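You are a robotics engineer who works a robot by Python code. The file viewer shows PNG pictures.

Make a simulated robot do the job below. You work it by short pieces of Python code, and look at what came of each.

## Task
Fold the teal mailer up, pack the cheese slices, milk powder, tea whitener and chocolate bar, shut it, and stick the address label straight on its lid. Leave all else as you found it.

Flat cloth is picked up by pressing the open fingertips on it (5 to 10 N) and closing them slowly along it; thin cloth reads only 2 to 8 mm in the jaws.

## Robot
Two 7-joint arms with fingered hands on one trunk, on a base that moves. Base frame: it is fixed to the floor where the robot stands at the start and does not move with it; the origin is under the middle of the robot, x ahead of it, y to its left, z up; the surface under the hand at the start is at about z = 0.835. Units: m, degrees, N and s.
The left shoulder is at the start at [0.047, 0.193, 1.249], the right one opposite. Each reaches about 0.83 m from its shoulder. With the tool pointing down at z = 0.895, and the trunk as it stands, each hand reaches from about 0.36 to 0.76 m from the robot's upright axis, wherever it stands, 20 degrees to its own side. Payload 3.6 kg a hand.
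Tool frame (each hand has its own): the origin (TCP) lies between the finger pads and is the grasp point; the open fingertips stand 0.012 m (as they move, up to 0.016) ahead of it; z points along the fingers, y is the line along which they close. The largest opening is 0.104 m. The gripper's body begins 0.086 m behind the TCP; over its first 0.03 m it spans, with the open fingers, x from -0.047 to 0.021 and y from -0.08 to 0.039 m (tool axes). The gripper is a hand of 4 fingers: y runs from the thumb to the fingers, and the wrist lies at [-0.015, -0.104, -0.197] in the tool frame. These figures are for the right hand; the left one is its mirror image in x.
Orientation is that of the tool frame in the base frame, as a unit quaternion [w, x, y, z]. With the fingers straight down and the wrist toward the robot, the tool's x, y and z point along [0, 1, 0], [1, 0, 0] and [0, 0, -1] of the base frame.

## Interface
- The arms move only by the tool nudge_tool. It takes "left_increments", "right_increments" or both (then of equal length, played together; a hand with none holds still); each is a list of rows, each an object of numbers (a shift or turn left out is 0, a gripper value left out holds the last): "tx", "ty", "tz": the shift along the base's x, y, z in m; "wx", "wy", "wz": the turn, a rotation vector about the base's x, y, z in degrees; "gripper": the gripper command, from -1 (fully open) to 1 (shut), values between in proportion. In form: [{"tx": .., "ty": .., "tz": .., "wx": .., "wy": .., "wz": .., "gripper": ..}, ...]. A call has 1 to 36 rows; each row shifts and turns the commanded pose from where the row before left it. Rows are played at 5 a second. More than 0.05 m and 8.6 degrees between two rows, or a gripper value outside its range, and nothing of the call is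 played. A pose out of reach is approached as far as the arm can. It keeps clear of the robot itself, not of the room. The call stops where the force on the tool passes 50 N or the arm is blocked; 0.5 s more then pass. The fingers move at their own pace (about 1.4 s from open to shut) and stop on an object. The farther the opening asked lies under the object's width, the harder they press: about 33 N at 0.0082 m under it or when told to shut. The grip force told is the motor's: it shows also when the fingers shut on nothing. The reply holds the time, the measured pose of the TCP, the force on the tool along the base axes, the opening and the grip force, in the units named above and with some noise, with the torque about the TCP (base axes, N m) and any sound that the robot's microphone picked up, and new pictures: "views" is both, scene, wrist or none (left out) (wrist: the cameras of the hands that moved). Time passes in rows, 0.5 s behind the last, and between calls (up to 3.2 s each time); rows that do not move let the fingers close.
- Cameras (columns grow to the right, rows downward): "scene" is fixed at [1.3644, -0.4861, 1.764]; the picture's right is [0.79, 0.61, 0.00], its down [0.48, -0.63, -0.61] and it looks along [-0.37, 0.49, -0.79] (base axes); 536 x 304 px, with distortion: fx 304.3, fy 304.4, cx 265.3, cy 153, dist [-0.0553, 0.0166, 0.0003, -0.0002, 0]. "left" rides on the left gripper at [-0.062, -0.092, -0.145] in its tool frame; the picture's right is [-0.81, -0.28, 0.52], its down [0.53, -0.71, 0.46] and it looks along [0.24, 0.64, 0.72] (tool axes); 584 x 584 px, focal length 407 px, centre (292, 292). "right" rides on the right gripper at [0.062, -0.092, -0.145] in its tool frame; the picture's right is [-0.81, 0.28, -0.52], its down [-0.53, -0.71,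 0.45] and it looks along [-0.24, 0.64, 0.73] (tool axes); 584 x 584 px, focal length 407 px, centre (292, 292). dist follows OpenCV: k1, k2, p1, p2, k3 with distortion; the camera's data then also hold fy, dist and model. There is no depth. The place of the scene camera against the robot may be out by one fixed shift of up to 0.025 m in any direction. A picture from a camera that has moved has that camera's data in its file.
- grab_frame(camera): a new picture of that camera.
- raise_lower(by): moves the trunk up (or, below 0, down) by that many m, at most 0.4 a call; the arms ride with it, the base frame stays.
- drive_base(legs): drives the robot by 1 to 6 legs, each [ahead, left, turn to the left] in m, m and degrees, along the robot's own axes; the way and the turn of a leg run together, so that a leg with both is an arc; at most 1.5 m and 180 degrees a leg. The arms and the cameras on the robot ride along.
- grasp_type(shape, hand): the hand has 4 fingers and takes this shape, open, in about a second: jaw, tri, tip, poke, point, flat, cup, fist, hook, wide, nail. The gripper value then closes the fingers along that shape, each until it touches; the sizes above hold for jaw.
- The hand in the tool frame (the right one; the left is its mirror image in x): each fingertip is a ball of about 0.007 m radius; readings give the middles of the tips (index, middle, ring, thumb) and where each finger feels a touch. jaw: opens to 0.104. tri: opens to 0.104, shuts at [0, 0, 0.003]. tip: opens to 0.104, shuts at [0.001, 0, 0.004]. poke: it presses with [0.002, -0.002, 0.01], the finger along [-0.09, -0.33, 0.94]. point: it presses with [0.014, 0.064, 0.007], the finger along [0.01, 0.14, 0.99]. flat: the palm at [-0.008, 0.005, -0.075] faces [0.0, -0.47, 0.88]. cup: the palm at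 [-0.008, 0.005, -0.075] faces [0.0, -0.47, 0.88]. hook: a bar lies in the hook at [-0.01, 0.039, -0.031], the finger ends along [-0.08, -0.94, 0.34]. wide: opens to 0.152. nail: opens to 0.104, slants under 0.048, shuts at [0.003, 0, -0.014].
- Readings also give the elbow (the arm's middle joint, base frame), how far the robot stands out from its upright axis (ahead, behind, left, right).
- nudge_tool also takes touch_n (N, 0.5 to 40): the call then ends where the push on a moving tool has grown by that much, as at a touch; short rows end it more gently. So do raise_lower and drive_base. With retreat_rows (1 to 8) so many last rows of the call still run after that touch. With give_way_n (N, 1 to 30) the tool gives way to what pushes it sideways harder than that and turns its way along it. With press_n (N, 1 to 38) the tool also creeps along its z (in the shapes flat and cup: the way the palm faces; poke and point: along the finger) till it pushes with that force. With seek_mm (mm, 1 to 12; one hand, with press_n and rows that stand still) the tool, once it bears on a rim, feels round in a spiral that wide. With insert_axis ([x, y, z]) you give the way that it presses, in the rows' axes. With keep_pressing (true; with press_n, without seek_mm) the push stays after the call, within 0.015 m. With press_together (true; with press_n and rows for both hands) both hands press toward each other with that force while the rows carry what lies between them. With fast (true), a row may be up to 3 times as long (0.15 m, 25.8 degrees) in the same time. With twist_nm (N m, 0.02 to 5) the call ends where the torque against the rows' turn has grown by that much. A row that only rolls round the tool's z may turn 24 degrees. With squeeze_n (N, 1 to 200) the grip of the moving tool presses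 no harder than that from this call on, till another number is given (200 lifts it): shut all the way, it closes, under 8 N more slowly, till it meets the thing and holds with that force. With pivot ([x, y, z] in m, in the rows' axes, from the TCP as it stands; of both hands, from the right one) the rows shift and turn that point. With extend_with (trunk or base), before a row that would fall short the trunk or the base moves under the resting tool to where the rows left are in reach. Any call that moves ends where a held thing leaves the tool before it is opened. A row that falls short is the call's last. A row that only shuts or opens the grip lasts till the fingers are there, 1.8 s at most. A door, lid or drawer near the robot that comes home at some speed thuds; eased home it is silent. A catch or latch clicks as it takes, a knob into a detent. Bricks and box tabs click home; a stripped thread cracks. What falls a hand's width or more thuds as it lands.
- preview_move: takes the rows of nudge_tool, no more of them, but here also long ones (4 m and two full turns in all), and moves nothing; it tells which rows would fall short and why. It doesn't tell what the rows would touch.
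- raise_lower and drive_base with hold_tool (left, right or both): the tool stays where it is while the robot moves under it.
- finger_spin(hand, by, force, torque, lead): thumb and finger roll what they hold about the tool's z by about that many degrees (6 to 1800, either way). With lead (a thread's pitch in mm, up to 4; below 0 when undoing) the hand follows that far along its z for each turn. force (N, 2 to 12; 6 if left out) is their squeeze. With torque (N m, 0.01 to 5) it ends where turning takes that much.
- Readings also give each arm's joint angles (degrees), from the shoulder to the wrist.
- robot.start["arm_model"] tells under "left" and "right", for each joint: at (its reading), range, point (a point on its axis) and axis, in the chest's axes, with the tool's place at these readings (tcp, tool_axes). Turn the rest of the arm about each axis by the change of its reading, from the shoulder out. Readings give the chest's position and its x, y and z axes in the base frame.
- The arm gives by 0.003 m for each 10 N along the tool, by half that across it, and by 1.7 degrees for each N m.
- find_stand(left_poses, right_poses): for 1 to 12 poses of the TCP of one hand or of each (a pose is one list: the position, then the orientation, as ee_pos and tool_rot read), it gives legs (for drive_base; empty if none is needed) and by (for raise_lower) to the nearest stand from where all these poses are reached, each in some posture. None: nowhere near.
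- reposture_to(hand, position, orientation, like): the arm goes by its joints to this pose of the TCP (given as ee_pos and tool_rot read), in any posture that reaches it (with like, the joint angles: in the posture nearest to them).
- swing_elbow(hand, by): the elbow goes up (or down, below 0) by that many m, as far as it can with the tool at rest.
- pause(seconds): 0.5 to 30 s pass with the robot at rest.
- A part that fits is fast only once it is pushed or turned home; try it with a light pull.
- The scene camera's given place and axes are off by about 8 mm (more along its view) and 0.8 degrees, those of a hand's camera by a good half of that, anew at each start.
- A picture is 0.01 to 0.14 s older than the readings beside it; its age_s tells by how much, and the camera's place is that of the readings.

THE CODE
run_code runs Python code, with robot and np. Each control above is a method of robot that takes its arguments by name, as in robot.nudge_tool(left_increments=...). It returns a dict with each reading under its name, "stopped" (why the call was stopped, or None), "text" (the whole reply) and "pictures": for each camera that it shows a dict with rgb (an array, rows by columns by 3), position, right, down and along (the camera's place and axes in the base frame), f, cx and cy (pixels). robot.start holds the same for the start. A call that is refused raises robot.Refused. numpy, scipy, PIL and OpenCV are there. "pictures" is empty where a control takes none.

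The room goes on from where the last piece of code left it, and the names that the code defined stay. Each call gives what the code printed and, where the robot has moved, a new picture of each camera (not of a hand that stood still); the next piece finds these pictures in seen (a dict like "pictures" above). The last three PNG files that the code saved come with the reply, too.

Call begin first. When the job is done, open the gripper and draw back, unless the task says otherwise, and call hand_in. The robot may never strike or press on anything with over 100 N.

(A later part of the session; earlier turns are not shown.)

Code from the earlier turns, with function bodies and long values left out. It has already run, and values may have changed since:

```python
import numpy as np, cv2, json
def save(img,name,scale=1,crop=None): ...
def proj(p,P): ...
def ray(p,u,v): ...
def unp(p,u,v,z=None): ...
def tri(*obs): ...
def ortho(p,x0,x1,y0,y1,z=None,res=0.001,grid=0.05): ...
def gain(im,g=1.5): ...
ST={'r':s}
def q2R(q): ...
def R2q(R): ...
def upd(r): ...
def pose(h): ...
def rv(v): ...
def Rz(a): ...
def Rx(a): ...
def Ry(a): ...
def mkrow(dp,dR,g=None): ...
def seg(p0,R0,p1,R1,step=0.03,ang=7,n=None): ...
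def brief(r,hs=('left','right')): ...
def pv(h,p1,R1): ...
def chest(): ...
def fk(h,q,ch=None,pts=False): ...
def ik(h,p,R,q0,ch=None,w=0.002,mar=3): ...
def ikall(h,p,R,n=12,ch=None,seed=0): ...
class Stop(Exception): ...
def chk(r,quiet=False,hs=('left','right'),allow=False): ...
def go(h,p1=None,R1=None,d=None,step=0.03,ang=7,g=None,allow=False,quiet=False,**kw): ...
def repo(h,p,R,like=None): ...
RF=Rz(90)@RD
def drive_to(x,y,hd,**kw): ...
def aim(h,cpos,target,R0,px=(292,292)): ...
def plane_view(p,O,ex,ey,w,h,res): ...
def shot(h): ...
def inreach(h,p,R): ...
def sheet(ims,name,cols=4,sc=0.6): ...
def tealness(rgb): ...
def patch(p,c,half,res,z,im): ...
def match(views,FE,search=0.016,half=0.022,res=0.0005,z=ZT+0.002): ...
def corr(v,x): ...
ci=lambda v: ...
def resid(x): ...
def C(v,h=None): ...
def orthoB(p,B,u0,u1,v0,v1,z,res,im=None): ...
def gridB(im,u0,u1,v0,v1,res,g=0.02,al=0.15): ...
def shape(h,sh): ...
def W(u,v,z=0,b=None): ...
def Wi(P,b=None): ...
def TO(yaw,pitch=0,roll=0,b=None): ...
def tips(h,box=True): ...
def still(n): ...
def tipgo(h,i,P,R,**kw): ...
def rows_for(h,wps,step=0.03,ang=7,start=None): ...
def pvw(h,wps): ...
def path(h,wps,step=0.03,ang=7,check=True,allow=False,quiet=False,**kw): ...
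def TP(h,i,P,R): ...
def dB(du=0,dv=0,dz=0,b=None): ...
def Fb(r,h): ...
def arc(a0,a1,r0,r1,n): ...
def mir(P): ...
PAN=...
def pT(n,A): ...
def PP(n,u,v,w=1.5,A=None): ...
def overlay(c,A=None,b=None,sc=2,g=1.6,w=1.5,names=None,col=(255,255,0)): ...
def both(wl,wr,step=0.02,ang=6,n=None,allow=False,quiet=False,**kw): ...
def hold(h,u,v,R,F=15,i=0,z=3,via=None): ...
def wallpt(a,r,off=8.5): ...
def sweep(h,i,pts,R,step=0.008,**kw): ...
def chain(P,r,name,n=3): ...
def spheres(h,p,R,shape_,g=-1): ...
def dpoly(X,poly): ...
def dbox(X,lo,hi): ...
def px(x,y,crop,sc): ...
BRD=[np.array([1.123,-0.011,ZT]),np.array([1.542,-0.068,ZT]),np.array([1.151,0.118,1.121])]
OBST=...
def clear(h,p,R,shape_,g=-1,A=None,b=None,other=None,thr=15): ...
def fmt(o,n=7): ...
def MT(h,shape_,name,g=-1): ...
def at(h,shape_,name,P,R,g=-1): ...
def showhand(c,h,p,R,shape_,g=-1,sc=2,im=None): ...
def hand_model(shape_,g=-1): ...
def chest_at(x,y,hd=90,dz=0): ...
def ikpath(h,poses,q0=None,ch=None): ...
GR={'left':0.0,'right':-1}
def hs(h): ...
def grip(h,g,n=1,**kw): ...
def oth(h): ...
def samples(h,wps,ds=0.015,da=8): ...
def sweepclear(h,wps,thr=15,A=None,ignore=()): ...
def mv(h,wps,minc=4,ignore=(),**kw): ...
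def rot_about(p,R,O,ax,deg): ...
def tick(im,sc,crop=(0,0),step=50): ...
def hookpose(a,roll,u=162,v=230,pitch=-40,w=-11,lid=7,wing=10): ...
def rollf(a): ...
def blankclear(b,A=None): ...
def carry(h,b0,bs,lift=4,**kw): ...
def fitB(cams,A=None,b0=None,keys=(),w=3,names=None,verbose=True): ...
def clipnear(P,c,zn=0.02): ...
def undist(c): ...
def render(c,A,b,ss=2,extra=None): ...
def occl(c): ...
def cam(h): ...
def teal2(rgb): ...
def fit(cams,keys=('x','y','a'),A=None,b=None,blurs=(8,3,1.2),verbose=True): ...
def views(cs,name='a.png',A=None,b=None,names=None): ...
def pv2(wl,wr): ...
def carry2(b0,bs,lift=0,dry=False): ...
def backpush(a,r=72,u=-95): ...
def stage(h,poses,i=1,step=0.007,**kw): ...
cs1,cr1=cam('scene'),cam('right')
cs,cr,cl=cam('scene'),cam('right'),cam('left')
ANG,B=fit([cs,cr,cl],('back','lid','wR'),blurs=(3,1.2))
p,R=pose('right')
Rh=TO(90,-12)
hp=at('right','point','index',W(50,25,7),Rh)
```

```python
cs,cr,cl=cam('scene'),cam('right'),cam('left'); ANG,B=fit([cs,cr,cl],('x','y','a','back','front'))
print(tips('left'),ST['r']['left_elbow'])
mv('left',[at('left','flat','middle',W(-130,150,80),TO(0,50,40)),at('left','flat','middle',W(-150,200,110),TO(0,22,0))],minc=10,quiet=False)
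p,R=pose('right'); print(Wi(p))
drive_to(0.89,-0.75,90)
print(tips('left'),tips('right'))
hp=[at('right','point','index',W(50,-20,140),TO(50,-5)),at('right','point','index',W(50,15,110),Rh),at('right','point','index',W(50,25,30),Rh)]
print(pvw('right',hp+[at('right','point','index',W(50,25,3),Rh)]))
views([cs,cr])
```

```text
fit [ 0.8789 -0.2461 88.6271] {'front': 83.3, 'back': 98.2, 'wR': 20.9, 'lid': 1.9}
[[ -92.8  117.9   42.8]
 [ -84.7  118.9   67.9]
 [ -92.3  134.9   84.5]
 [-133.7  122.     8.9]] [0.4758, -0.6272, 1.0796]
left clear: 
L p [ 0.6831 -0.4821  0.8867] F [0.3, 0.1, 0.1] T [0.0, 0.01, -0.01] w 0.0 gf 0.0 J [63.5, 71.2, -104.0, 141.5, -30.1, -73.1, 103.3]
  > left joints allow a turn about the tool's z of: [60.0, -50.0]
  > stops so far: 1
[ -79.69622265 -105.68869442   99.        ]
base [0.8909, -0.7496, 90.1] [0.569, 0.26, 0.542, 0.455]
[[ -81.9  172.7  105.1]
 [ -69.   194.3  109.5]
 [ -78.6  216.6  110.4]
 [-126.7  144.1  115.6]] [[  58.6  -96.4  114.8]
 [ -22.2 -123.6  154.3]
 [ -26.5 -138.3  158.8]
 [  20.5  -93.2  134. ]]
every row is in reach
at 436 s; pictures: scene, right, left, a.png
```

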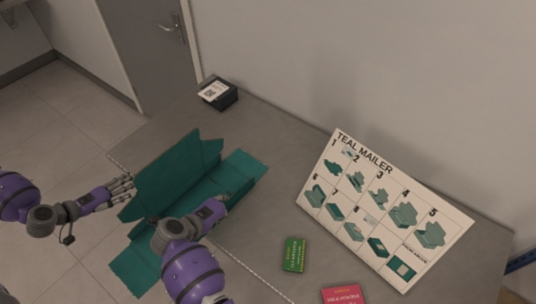

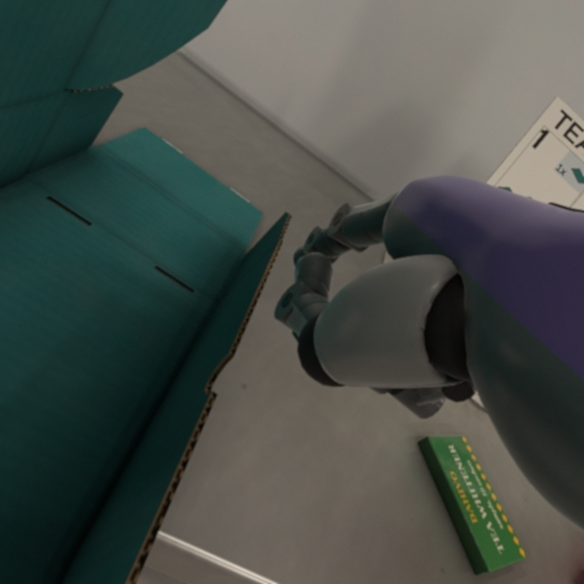

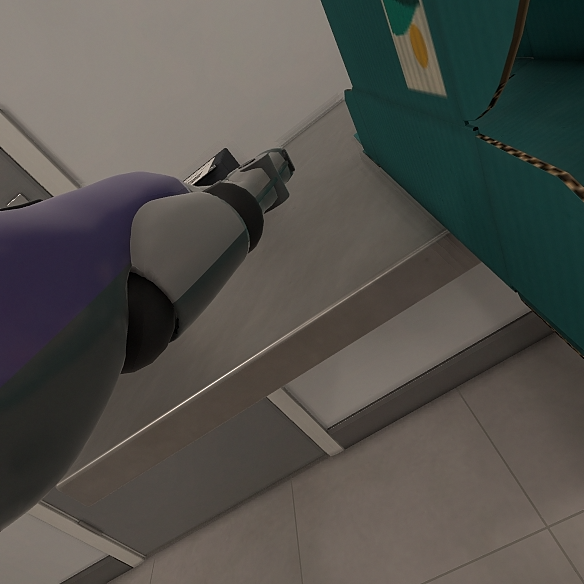

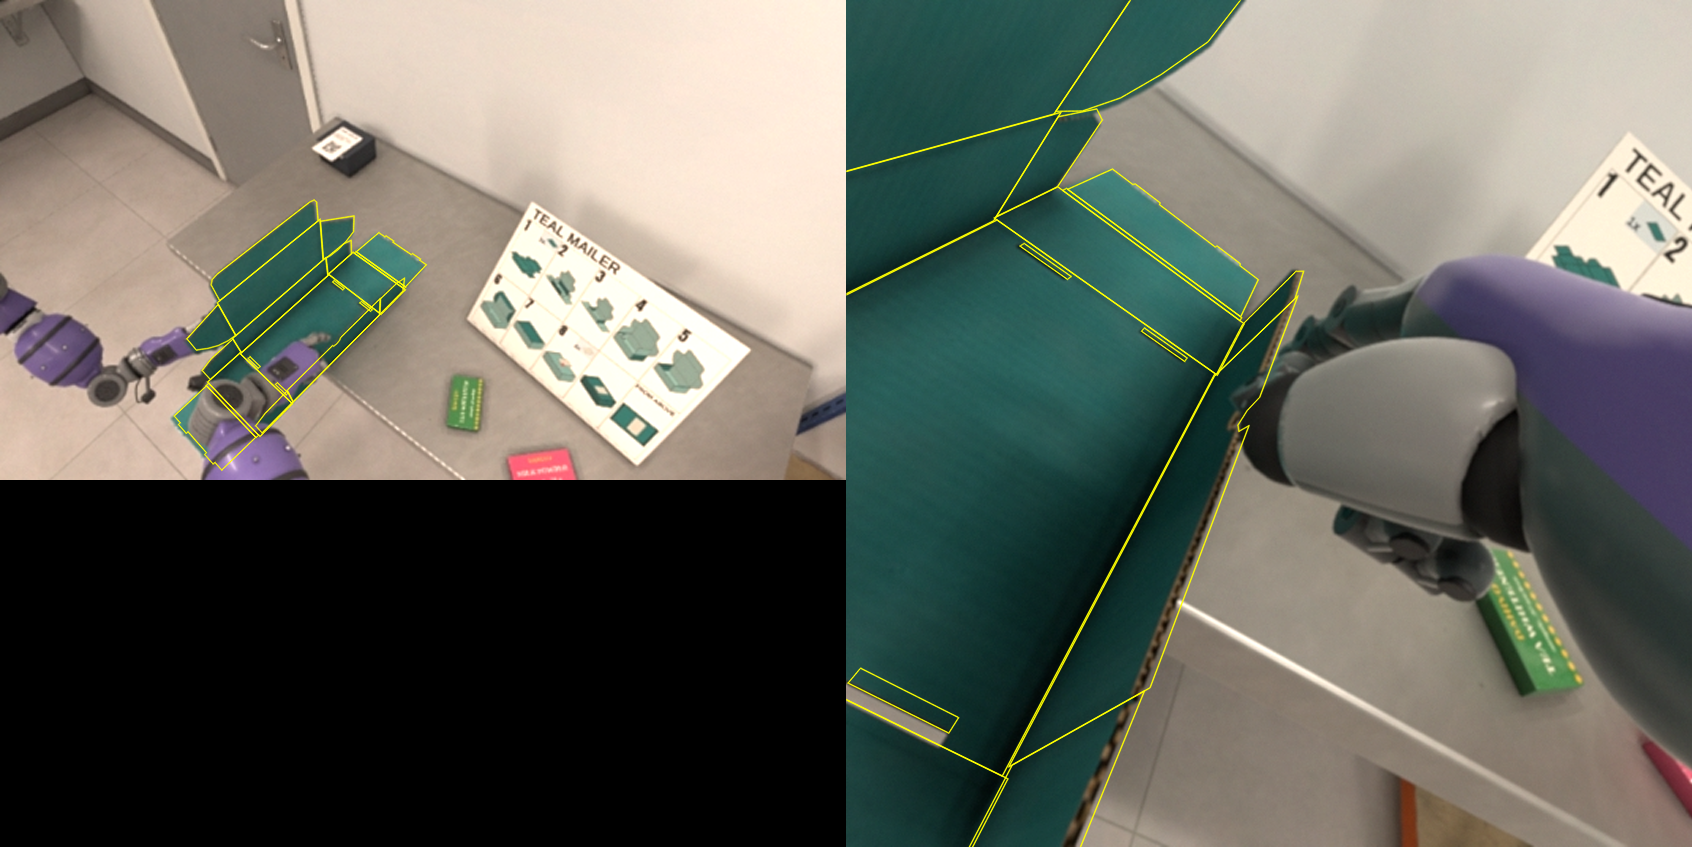

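```python
def forearm(h,q,ch=None):
    P=fk(h,q,ch,True)[2]; a,e=P[5],P[3]
    ts=[0.2,0.35,0.5,0.65,0.8,1.0]; rs=[0.052,0.066,0.066,0.052,0.045,0.05]
    return np.array([a+(e-a)*t for t in ts]),np.array(rs)
def armclear(c,rad,A=None,thr=25):
    A=ANG if A is None else A; X=Wi(c); out=[]
    for n in PAN:
        if n.startswith('slot'): continue
        Rp,t=pT(n,A); L=(X-t)@Rp-[0,0,1.5]; out.append(((dpoly(L,PAN[n][3])-1.5-rad*1000).min(),n))
    for n,(lo,hi) in OBST.items(): out.append((((dbox(c,lo,hi)-rad)*1000).min(),n))
    e1=BRD[1]-BRD[0];e2=BRD[2]-BRD[0];l1=np.linalg.norm(e1);e1=e1/l1;e2=e2-e1*(e2@e1);l2=np.linalg.norm(e2);e2=e2/l2
    out.append((((dbox((c-BRD[0])@np.array([e1,e2,np.cross(e1,e2)]).T,[0,0,-0.006],[l1+0.005,l2,0])-rad)*1000).min(),'board'))
    return [(int(round(d)),n,'forearm') for d,n in out if d<thr]
def sweepclear(h,wps,thr=15,A=None,ignore=()):
    best={}; q=np.array(ST['r'][h+'_joint angles'])
    for k,(p,R) in enumerate(samples(h,wps)):
        o_=clear(h,p,R,ST['r'][h+'_shape'],GR[h],A=A,other=hs(oth(h)),thr=thr)
        if k%3==0:
            q=ik(h,p,R,q,mar=0)[0]; o_+=armclear(*forearm(h,q),A,thr)
        for d,n,pt in o_:
            if n in ignore and pt!='forearm': continue
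            if d<best.get(n,(1e9,))[0]: best[n]=(d,n,pt)
    return sorted(best.values())
cs,cr,cl=cam('scene'),cam('right'),cam('left'); ANG,B=fit([cs,cr,cl],('x','y','a','back','front'),blurs=(3,1.2))
Rh=TO(90,-12)
hp=[at('right','point','index',W(55,-20,140),TO(50,-5)),at('right','point','index',W(55,15,110),Rh),at('right','point','index',W(55,25,30),Rh)]
mv('right',hp,minc=8)
def hold(h,u,v,R,F=15,i=0,z=3):
    go(h,*TP(h,i,W(u,v,z+15),R),quiet=True)
    r=go(h,d=[0,0,-0.022],step=0.004,touch_n=2.0,allow=True,quiet=True)
    if not r.get('stopped'): raise Stop('no touch')
    r=chk(robot.nudge_tool(**{h+'_increments':still(10)},press_n=F,keep_pressing=True,insert_axis=[0,0,-1]),True)
    print('hold',tips(h)[i],Fb(r,h)); return r
hold('right',55,25,Rh,18)
cs,cr,cl=cam('scene'),cam('right'),cam('left'); ANG,B=fit([cs,cr,cl],('x','y','a','back','front'),blurs=(3,1.2)); views([cl,cr])
```

```text
fit [ 0.8767 -0.2528 88.5324] {'front': 84.4, 'back': 99.5, 'wR': 20.9, 'lid': 1.9}
right clear: 20:base/index_tip 23:table/index_tip
R p [ 0.9152 -0.184   0.858 ] F [0.5, -0.2, 0.1] T [0.01, 0.03, -0.02] w 0.0002 gf 0.2 J [89.6, 12.8, -85.2, 49.5, 96.6, -62.7, -58.7]
STOPPED: stopped in row 4 (right hand): the force on the tool changed by as much as was asked; the commanded pose now lies on the row's line, as far along as the tool got
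  > right_touch: [[0.0128, 0.0652, 0.0062], -, -, -]
  > right joints allow a turn about the tool's z of: [160.0, -10.0]
  > stops so far: 1
  > stopped in row 4 (right hand): the force on the tool changed by as much as was asked; the commanded pose now lies on the row's line, as far along as the tool got
hold [55.9 25.4  9. ] [-0.9 -4.6 15.5]
fit [ 0.8749 -0.2512 88.8558] {'front': 82.9, 'back': 100.2, 'wR': 20.9, 'lid': 1.9}
at 445 s; pictures: scene, right, a.png
```

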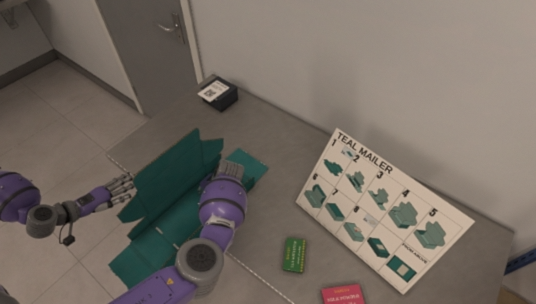

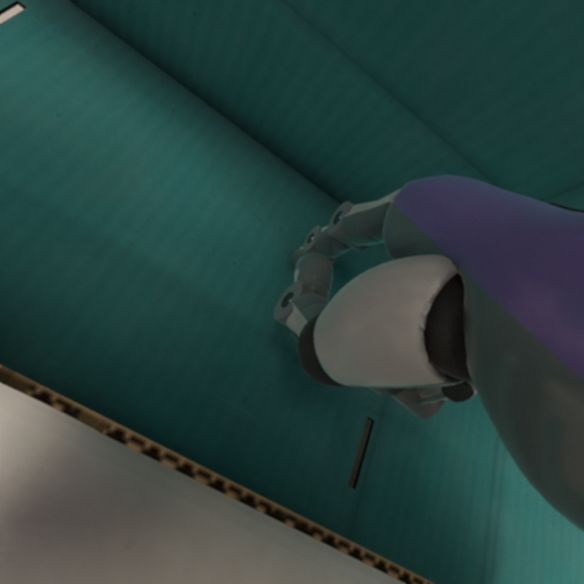

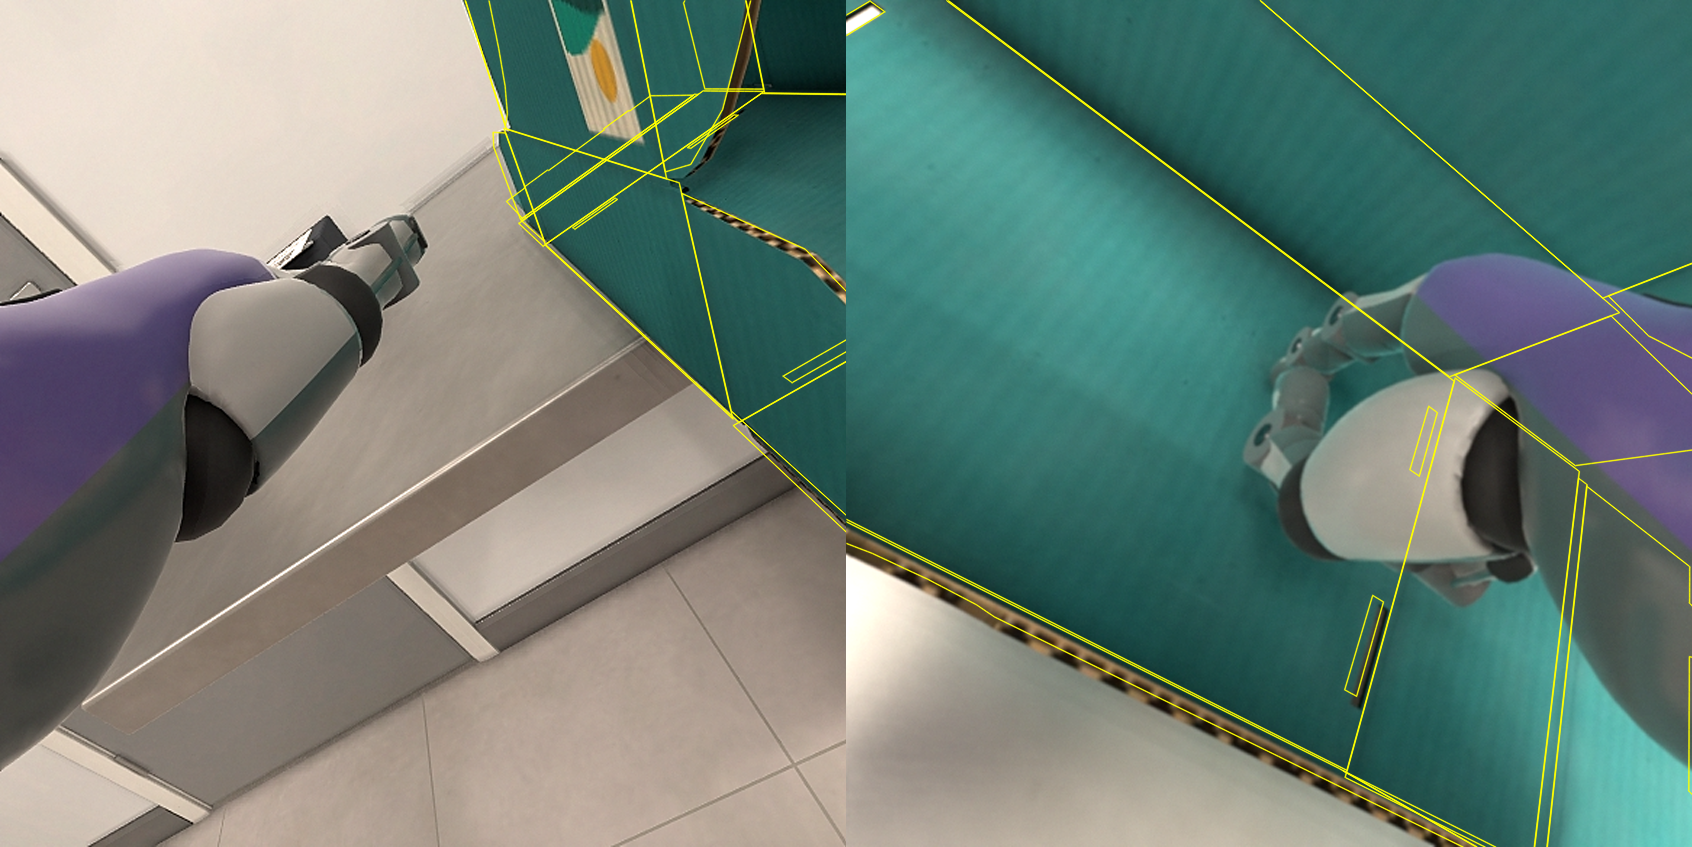

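```python
mv('left',[(np.array([0.52,-0.36,1.03]),Rz(-20)@RF)],minc=15)
go('right',d=[0,0,0.02],step=0.008,quiet=True)
p,R=pose('right')
mv('right',[(p+[0.01,0,0.10],R),(W(35,-88,150),TO(90))],minc=10)
shape('right','jaw');grip('right',0.0)
cs,cr,cl=cam('scene'),cam('right'),cam('left'); ANG,B=fit([cs,cr,cl],('x','y','a','back','front','efL','efR'),blurs=(3,1.2)); views([cl,cr])
BP=[[0.86,-0.24,80],[0.84,-0.23,65],[0.82,-0.23,50],[0.80,-0.235,35],[0.79,-0.245,20],[0.79,-0.25,8],[0.79,-0.252,0]]
for b in BP: print(b,blankclear(b),fmt(clear('left',*hs('left'),b=b,thr=50),2))
print(pvw('right',[(W(35,-88,64,b=b),TO(90,b=b)) for b in [B]+BP]))
```

```text
left clear: 
right clear: 22:base/index_tip 24:lid/index 25:table/index_tip
fit [ 0.8754 -0.2499 88.9849] {'front': 85.6, 'back': 98.4, 'wR': 20.9, 'lid': 1.9, 'efL': -0.2, 'efR': 0.4}
[0.86, -0.24, 80] {'disp': 226, 'label': 245, 'tea': 199, 'wall': 270, 'stand': 133, 'ymin': np.float64(-0.544), 'xmin': np.float64(0.734)} 
[0.84, -0.23, 65] {'disp': 272, 'label': 283, 'tea': 169, 'wall': 265, 'stand': 86, 'ymin': np.float64(-0.529), 'xmin': np.float64(0.646)} 
[0.82, -0.23, 50] {'disp': 307, 'label': 310, 'tea': 117, 'wall': 290, 'stand': 67, 'ymin': np.float64(-0.505), 'xmin': np.float64(0.572)} 
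[0.8, -0.235, 35] {'disp': 330, 'label': 323, 'tea': 84, 'wall': 338, 'stand': 96, 'ymin': np.float64(-0.466), 'xmin': np.float64(0.515)} 47:wL/thumb_tip
[0.79, -0.245, 20] {'disp': 341, 'label': 327, 'tea': 76, 'wall': 407, 'stand': 100, 'ymin': np.float64(-0.417), 'xmin': np.float64(0.487)} 27:wL/index_tip 30:wL/index
[0.79, -0.25, 8] {'disp': 331, 'label': 312, 'tea': 80, 'wall': 468, 'stand': 132, 'ymin': np.float64(-0.366), 'xmin': np.float64(0.486)} 48:wL/index_tip 49:wL/middle_tip
[0.79, -0.252, 0] {'disp': 313, 'label': 292, 'tea': 80, 'wall': 504, 'stand': 169, 'ymin': np.float64(-0.34), 'xmin': np.float64(0.491)} 
every row is in reach
at 452 s; pictures: scene, right, left, a.png
```

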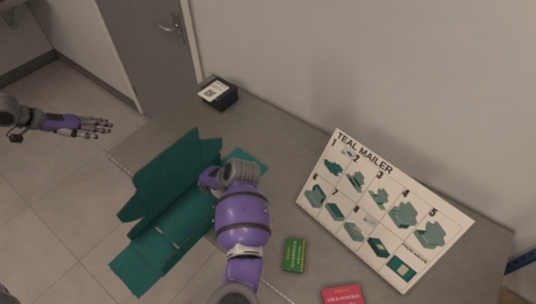

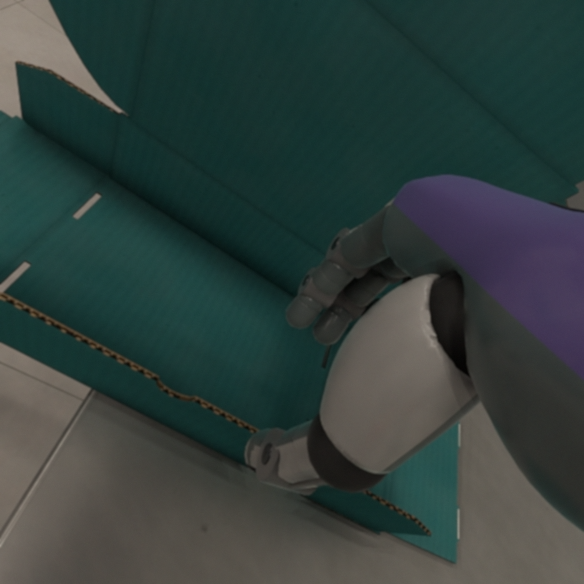

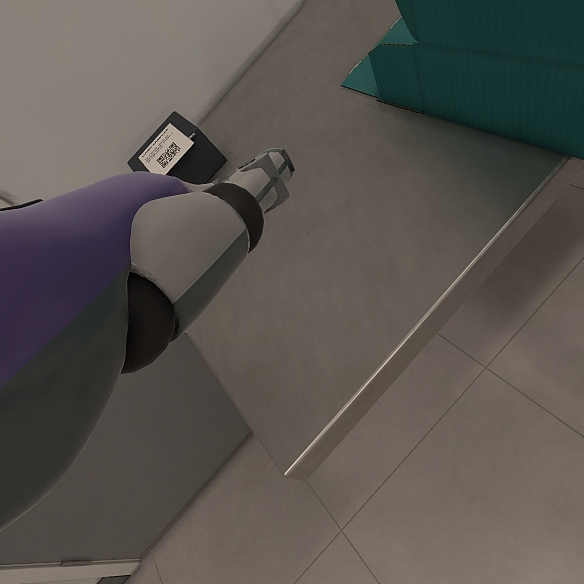

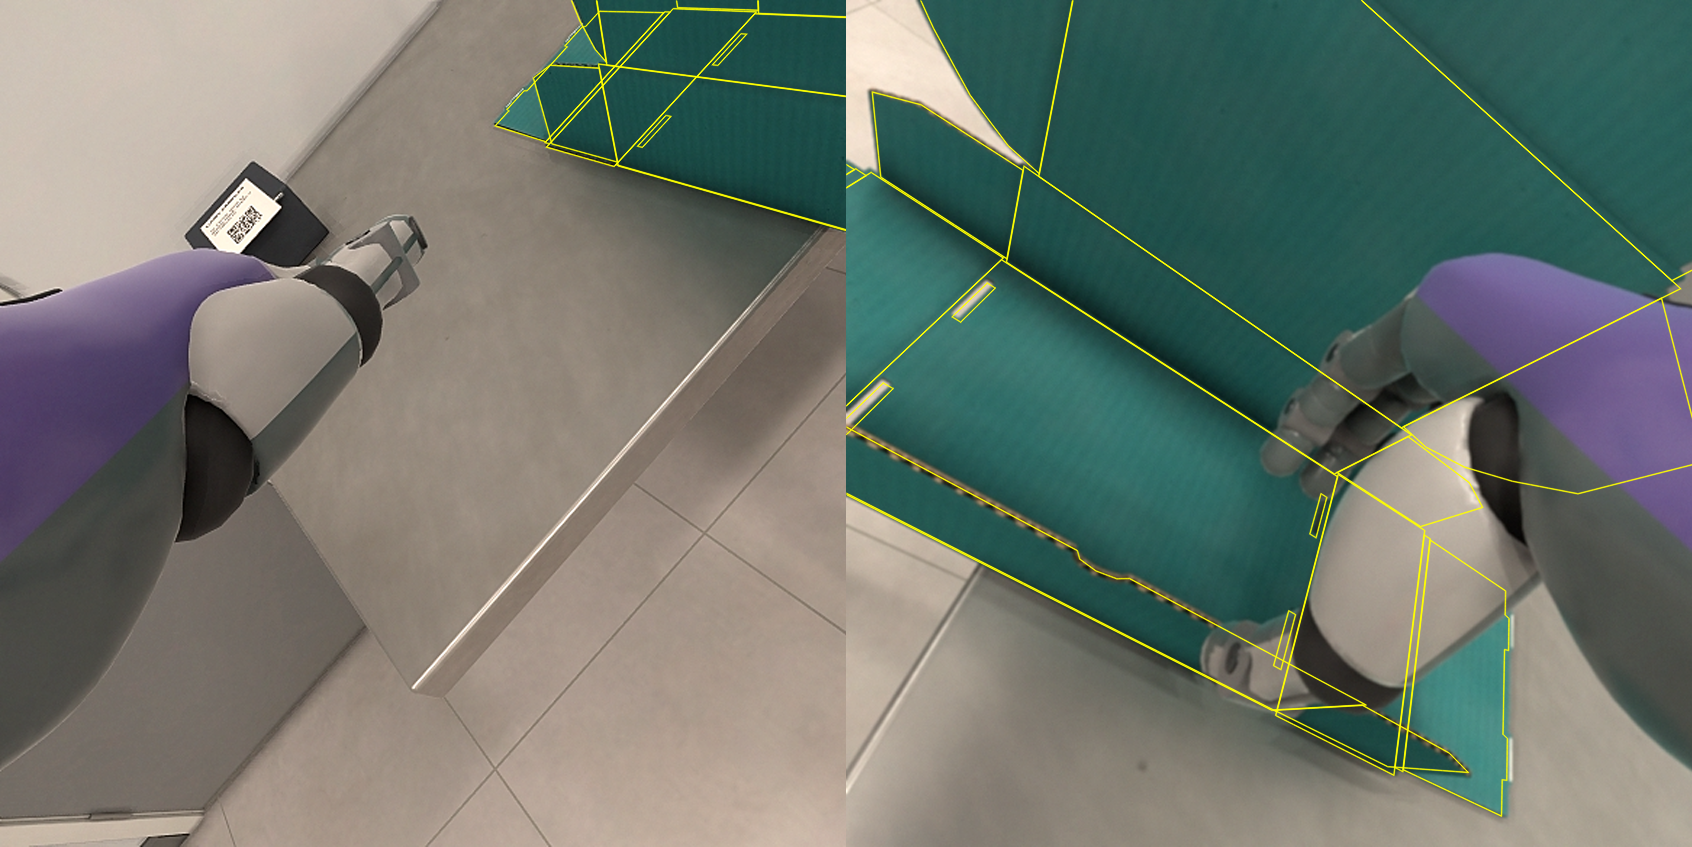

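```python
go('left',d=[-0.06,-0.02,0],quiet=True)
ANG['efL']=ANG['efR']=0
mv('right',[(W(35,-86,64),TO(90))],step=0.012,minc=8)
r=grip('right',1,squeeze_n=22); brief(r,('right',))
carry('right',B,BP[:3],lift=3); 
cs,cr=cam('scene'),cam('right'); _,B=fit([cs,cr],b=BP[2]); views([cs,cr])
```

```text
right clear: 23:front/thumb_tip
R p [ 0.9619 -0.2154  0.8979] F [-0.3, -0.3, 0.5] T [-0.01, 0.01, 0.01] w 0.0 gf 21.9 J [86.1, 31.1, -77.8, 70.5, 102.9, -61.8, -60.9]
  > left_mean force: [0.34, -0.02, -0.03]
  > right_mean force: [-0.15, -0.05, 0.17]
  > right_touch: [[0.006, -0.0002, 0.0029], [-0.0098, -0.0018, 0.0029], [-0.0267, -0.0034, 0.0011], [0.0003, -0.0037, 0.0024]]
  > right joints allow a turn about the tool's z of: [220.0, -50.0]
  > stops so far: 1
R p [ 0.91   -0.2579  0.9001] F [-0.2, -0.6, -0.1] T [0.0, 0.01, 0.06] w 0.0 gf 22.2 J [85.5, 36.6, -85.8, 101.7, 56.2, -48.5, 20.9]
  > right_touch: [[0.0058, -0.0011, 0.0041], [-0.0106, -0.0022, 0.0032], [-0.0273, -0.0039, -0.0006], [-0.0002, -0.0037, 0.002]]
  > right joints allow a turn about the tool's z of: [160.0, -160.0]
  > stops so far: 1
fit [ 0.8221 -0.2221 45.0535] {'front': 85.6, 'back': 98.4, 'wR': 20.9, 'lid': 1.9, 'efL': 0.0, 'efR': 0.0}
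at 463 s; pictures: scene, right, left, a.png
```

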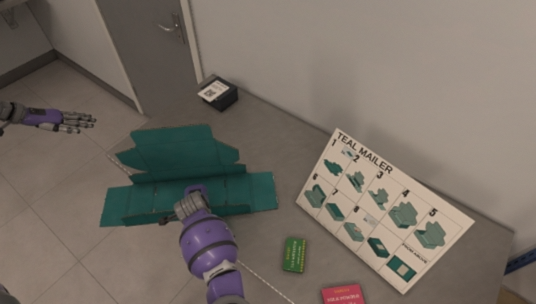

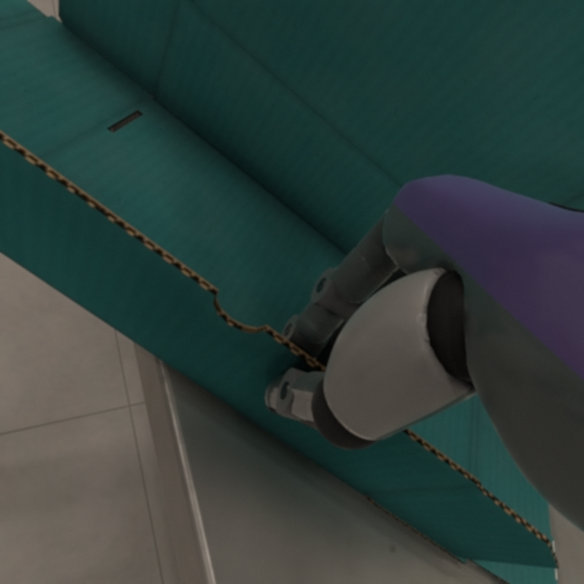

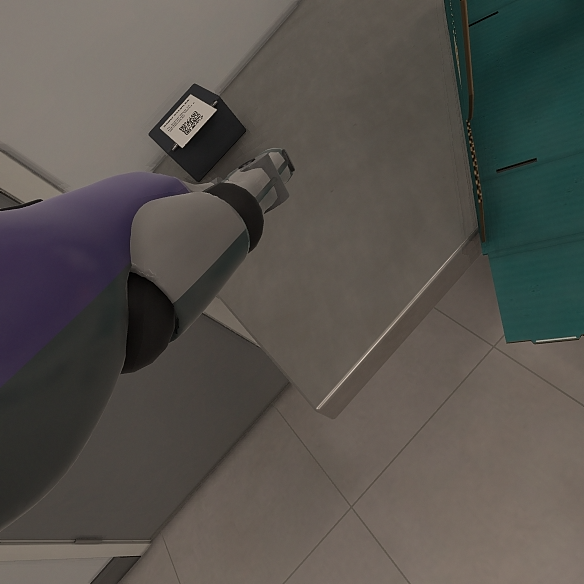

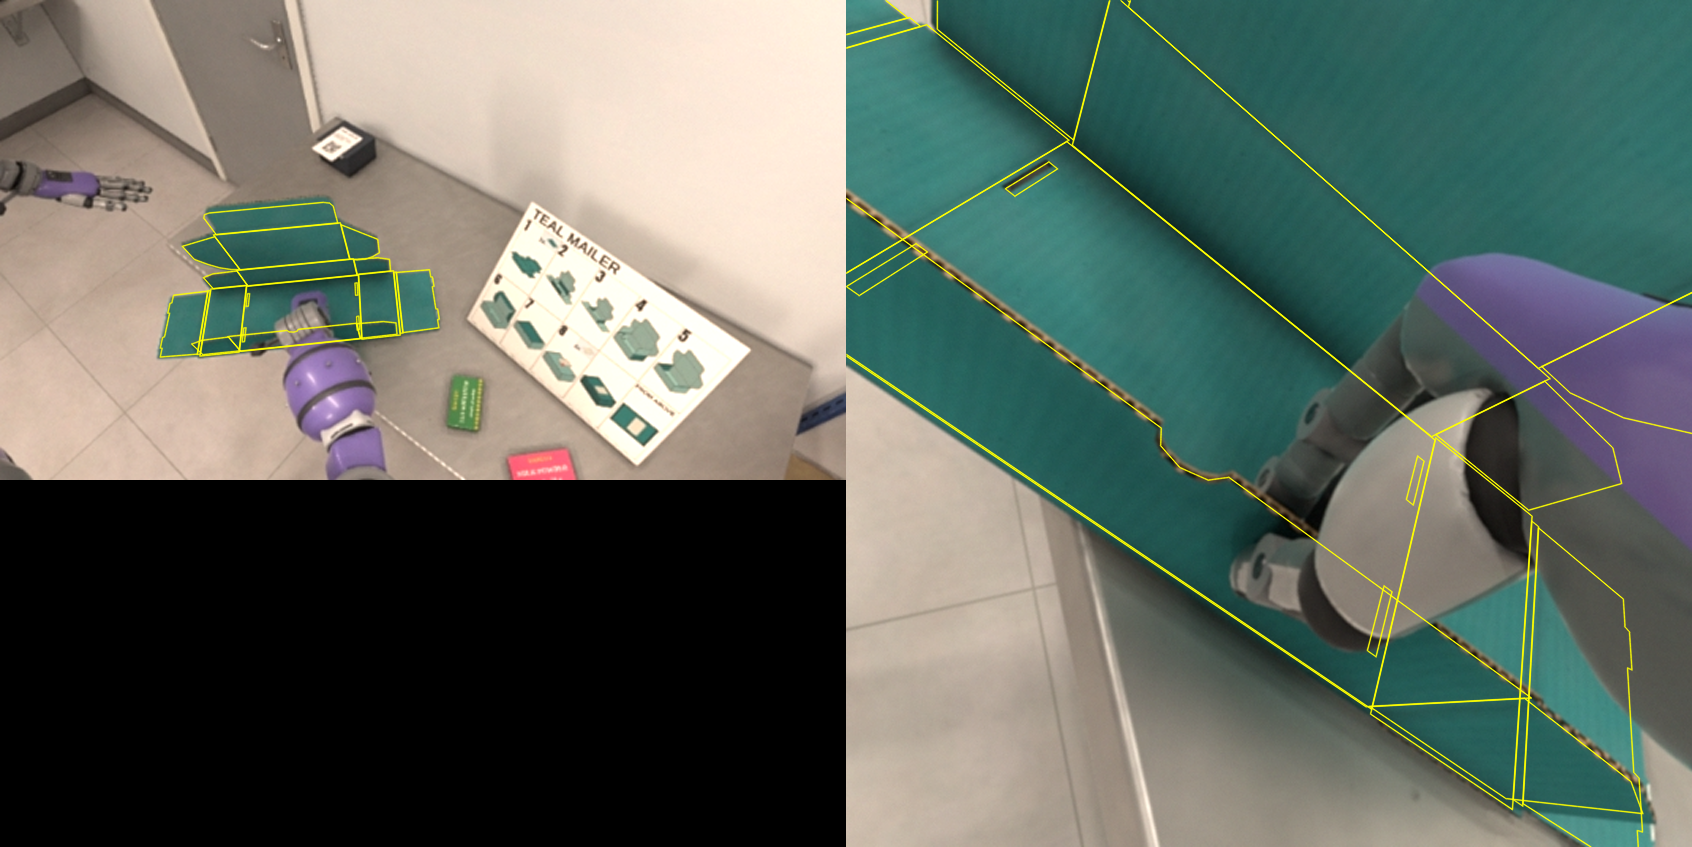

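```python
carry('right',B,BP[3:],lift=0)
cs,cr=cam('scene'),cam('right'); _,B=fit([cs,cr],b=BP[-1])
go('right',d=[0,0,-0.003],quiet=True)
grip('right',0.0)
go('right',d=[0,0,0.08],step=0.015,quiet=True)
cs,cr,cl=cam('scene'),cam('right'),cam('left'); ANG,B=fit([cs,cr,cl],('x','y','a','back','front'),blurs=(3,1.2)); views([cl,cr])
```

```text
R p [ 0.8249 -0.3383  0.9   ] F [0.0, -0.4, -0.5] T [0.01, 0.05, 0.03] w 0.0 gf 21.4 J [72.9, 14.9, -82.9, 112.6, 18.3, -96.3, 82.0]
  > right_touch: [[0.0054, -0.0016, 0.0041], [-0.0098, -0.0029, 0.0027], [-0.0277, -0.0036, -0.0001], [-0.0003, -0.0035, 0.0025]]
  > right joints allow a turn about the tool's z of: [90.0, -240.0]
  > stops so far: 1
fit [ 0.7881 -0.2515  0.6008] {'front': 85.6, 'back': 98.4, 'wR': 20.9, 'lid': 1.9, 'efL': 0.0, 'efR': 0.0}
fit [ 0.788  -0.2561  0.6445] {'front': 88.9, 'back': 95.9, 'wR': 20.9, 'lid': 1.9, 'efL': 0.0, 'efR': 0.0}
at 472 s; pictures: scene, right, a.png
```

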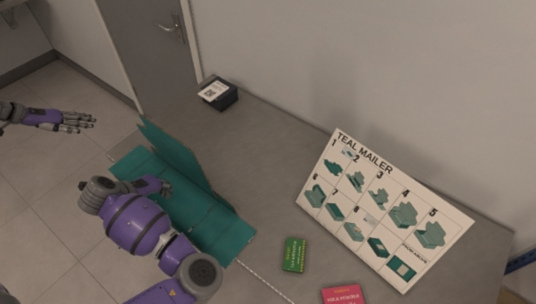

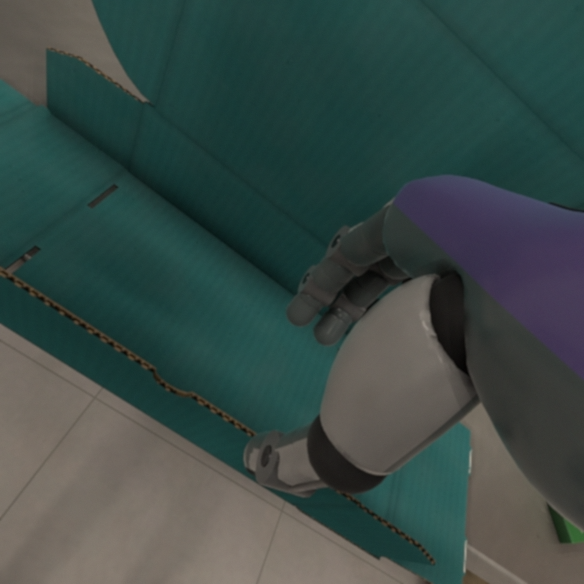

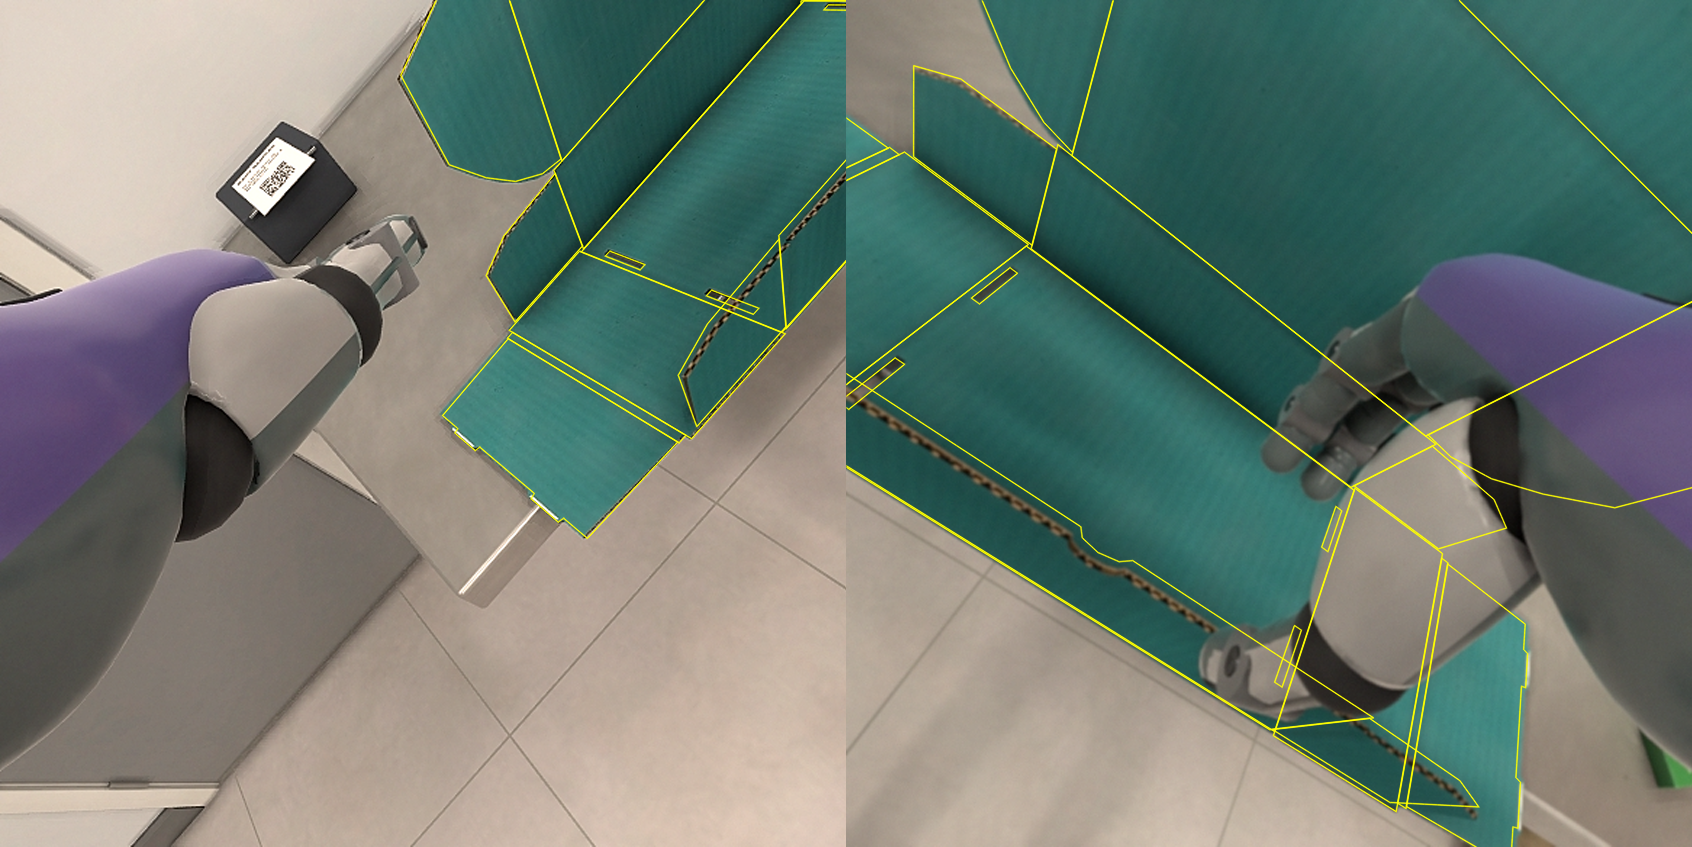

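```python
ANG,B=fit([cs,cr,cl],('x','y','a','back','front'),A={**ANG,'front':83.5},blurs=(2,1.2))
mv('right',[(W(230,-120,170),TO(90,10))],minc=15)
shape('right','point');shape('left','point');GR['left']=GR['right']=-1
drive_to(0.79,-0.73,90)
RH=TO(90,-12)
mv('left',[at('left','point','index',W(-200,-40,170),TO(80,-5)),at('left','point','index',W(-55,5,130),RH),at('left','point','index',W(-55,20,30),RH)],minc=8)
hold('left',-55,20,RH,16)
def wingpush(s_,off=10):
    A={**ANG,'back':96-24*s_,'wR':21-30*s_,'lid':2-6*s_}
    return at('right','point','index',W(*PP('wR',175,250,off,A)),TO(85,35)),A
mv('right',[wingpush(0,45)[0],wingpush(0,18)[0]],minc=4)
cs,cr,cl=cam('scene'),cam('right'),cam('left'); ANG,B=fit([cs,cr,cl],('x','y','a','back','wR'),blurs=(3,1.2)); views([cl,cr])
```

```text
fit [ 0.7879 -0.2568  0.5158] {'front': 85.7, 'back': 95.6, 'wR': 20.9, 'lid': 1.9, 'efL': 0.0, 'efR': 0.0}
right clear: 
Traceback (most recent call last):
  File "code72", line 3, in <module>
    mv('right',[(W(230,-120,170),TO(90,10))],minc=15)
    ~~^^^^^^^^^^^^^^^^^^^^^^^^^^^^^^^^^^^^^^^^^^^^^^^
  File "code41", line 27, in mv
    return path(h,wps,**kw)
  File "code24", line 14, in path
    if not t.startswith('every row'): raise Stop('preview: '+t)
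                                      ^^^^^^^^^^^^^^^^^^^^^^^^^
Stop: preview: right hand would fall short: row 4, 5 (row 4: joint 4 at its end (1 is at the shoulder); short by 0.018 m and 1.0 degrees; the last pose is in reach with the trunk moved by 0.05 m; with extend_with the robot looks for a place from which the rows are in reach)
at 472 s; pictures: scene
```

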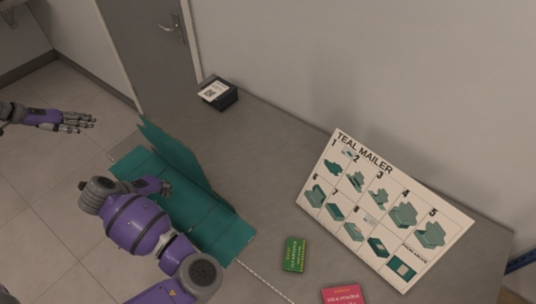

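```python
drive_to(0.88,-0.80,90)
mv('right',[(W(200,-110,150),TO(90,5))],minc=15)
shape('right','point');shape('left','point');GR['left']=GR['right']=-1
drive_to(0.79,-0.79,90)
RH=TO(90,-12)
mv('left',[at('left','point','index',W(-200,-40,170),TO(80,-5)),at('left','point','index',W(-55,5,130),RH),at('left','point','index',W(-55,20,30),RH)],minc=8)
hold('left',-55,20,RH,16)
def wingpush(s_,off=10):
    A={**ANG,'back':96-24*s_,'wR':21-30*s_,'lid':2-6*s_}
    return at('right','point','index',W(*PP('wR',175,250,off,A)),TO(85,30)),A
mv('right',[wingpush(0,45)[0],wingpush(0,18)[0]],minc=4)
cs,cr,cl=cam('scene'),cam('right'),cam('left'); ANG,B=fit([cs,cr,cl],('x','y','a','back','wR'),blurs=(3,1.2)); views([cl,cr])
```

```text
base [0.8811, -0.7962, 89.6] [0.482, 0.26, 0.576, 0.3]
right clear: 
base [0.7919, -0.7928, 90.0] [0.504, 0.26, 0.575, 0.472]
left clear: 20:base/index_tip 23:table/index_tip
L p [ 0.7181 -0.2957  0.8576] F [-0.7, -0.2, -0.6] T [-0.01, 0.0, 0.0] w 0.0 gf 0.1 J [76.2, 31.9, -77.0, 98.1, 38.1, -77.2, 67.1]
STOPPED: stopped in row 4 (left hand): the force on the tool changed by as much as was asked; the commanded pose now lies on the row's line, as far along as the tool got
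  > left_touch: [[-0.013, 0.0653, 0.0058], -, -, -]
  > left joints allow a turn about the tool's z of: [120.0, -110.0]
  > stops so far: 1
  > stopped in row 4 (left hand): the force on the tool changed by as much as was asked; the commanded pose now lies on the row's line, as far along as the tool got
hold [-55.   23.5   8.3] [-2.4 -4.  14.1]
right clear: 9:wR/index_tip
fit [ 0.788  -0.2569  1.4346] {'front': 85.7, 'back': 95.3, 'wR': 23.9, 'lid': 1.9, 'efL': 0.0, 'efR': 0.0}
at 489 s; pictures: scene, right, left, a.png
```

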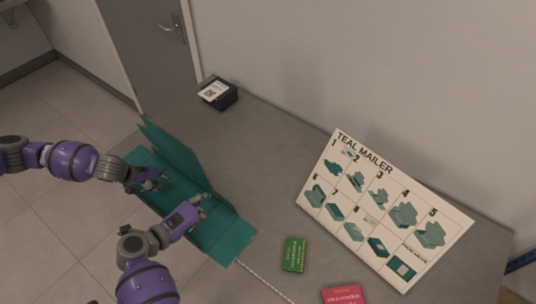

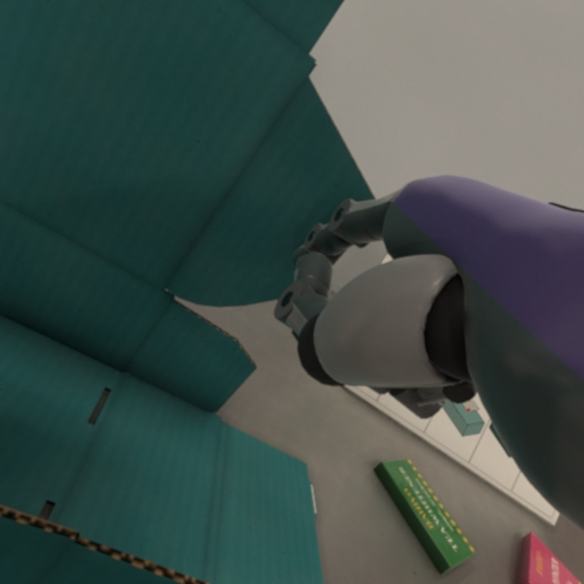

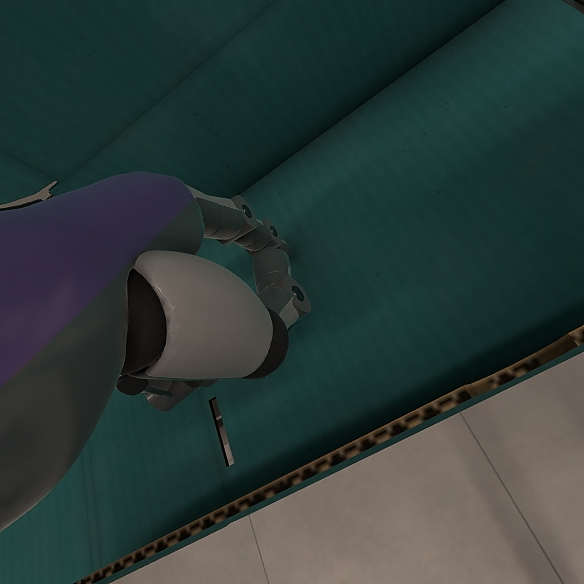

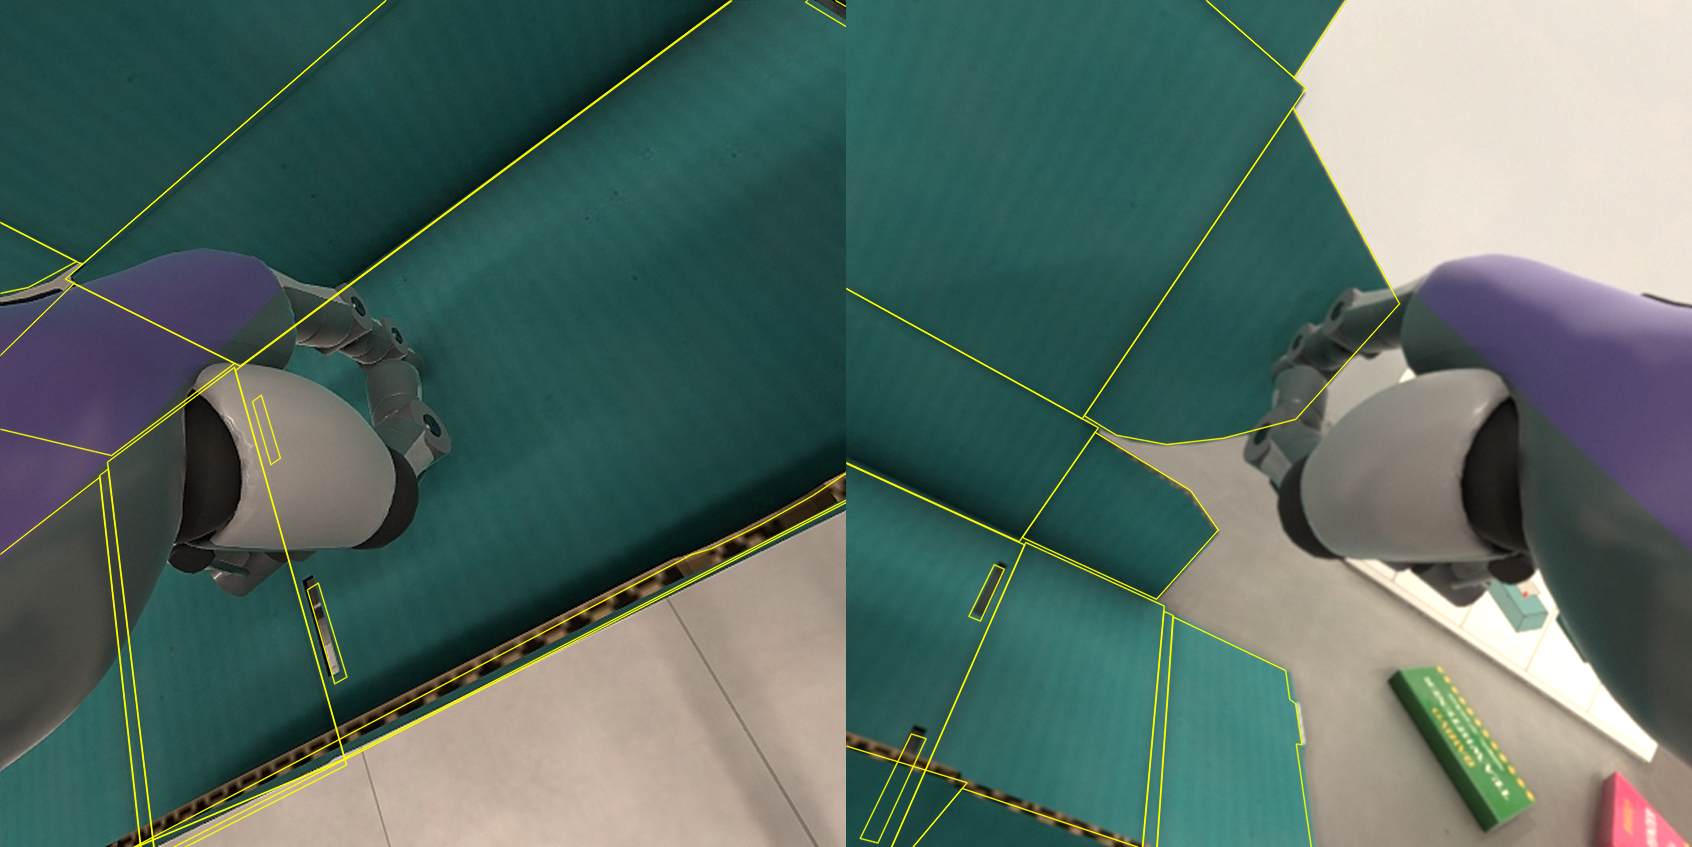

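```python
r=stage('right',[wingpush(s_)[0] for s_ in (0,0.25,0.5)],i=0)
r=stage('right',[wingpush(s_)[0] for s_ in (0.75,1.0)],i=0)
cs1,cr1,cl1=cam('scene'),cam('right'),cam('left')
r=stage('right',[wingpush(s_)[0] for s_ in (0.5,0)]+[wingpush(0,18)[0]],i=0)
A1,_=fit([cs1,cr1,cl1],('back','lid','wR'),A=wingpush(1)[1])
cs,cr,cl=cam('scene'),cam('right'),cam('left'); ANG,B=fit([cs,cr,cl],('back','lid','wR'),A={**ANG,'back':90,'wR':16})
sheet([overlay(cr1,A1,sc=1.45),overlay(cr,sc=1.45)],'a.png',2,1)
```

```text
[174.1  89.4 169.2] [-0.1  0.   0.4] [] other [-1.8 -3.1 14.7]
[174.5 139.4 162.1] [0.3 0.1 0.2] [] other [-1.3 -3.6 15.5]
[165.2  25.5 161.1] [-0.3 -0.2 -0.3] [] other [-1.  -1.8 16.3]
fit [ 0.788  -0.2569  1.4346] {'front': 85.7, 'back': 65.1, 'wR': 16.0, 'lid': -4.3, 'efL': 0.0, 'efR': 0.0}
fit [ 0.788  -0.2569  1.4346] {'front': 85.7, 'back': 70.6, 'wR': 18.6, 'lid': 0.3, 'efL': 0.0, 'efR': 0.0}
at 500 s; pictures: scene, a.png
```

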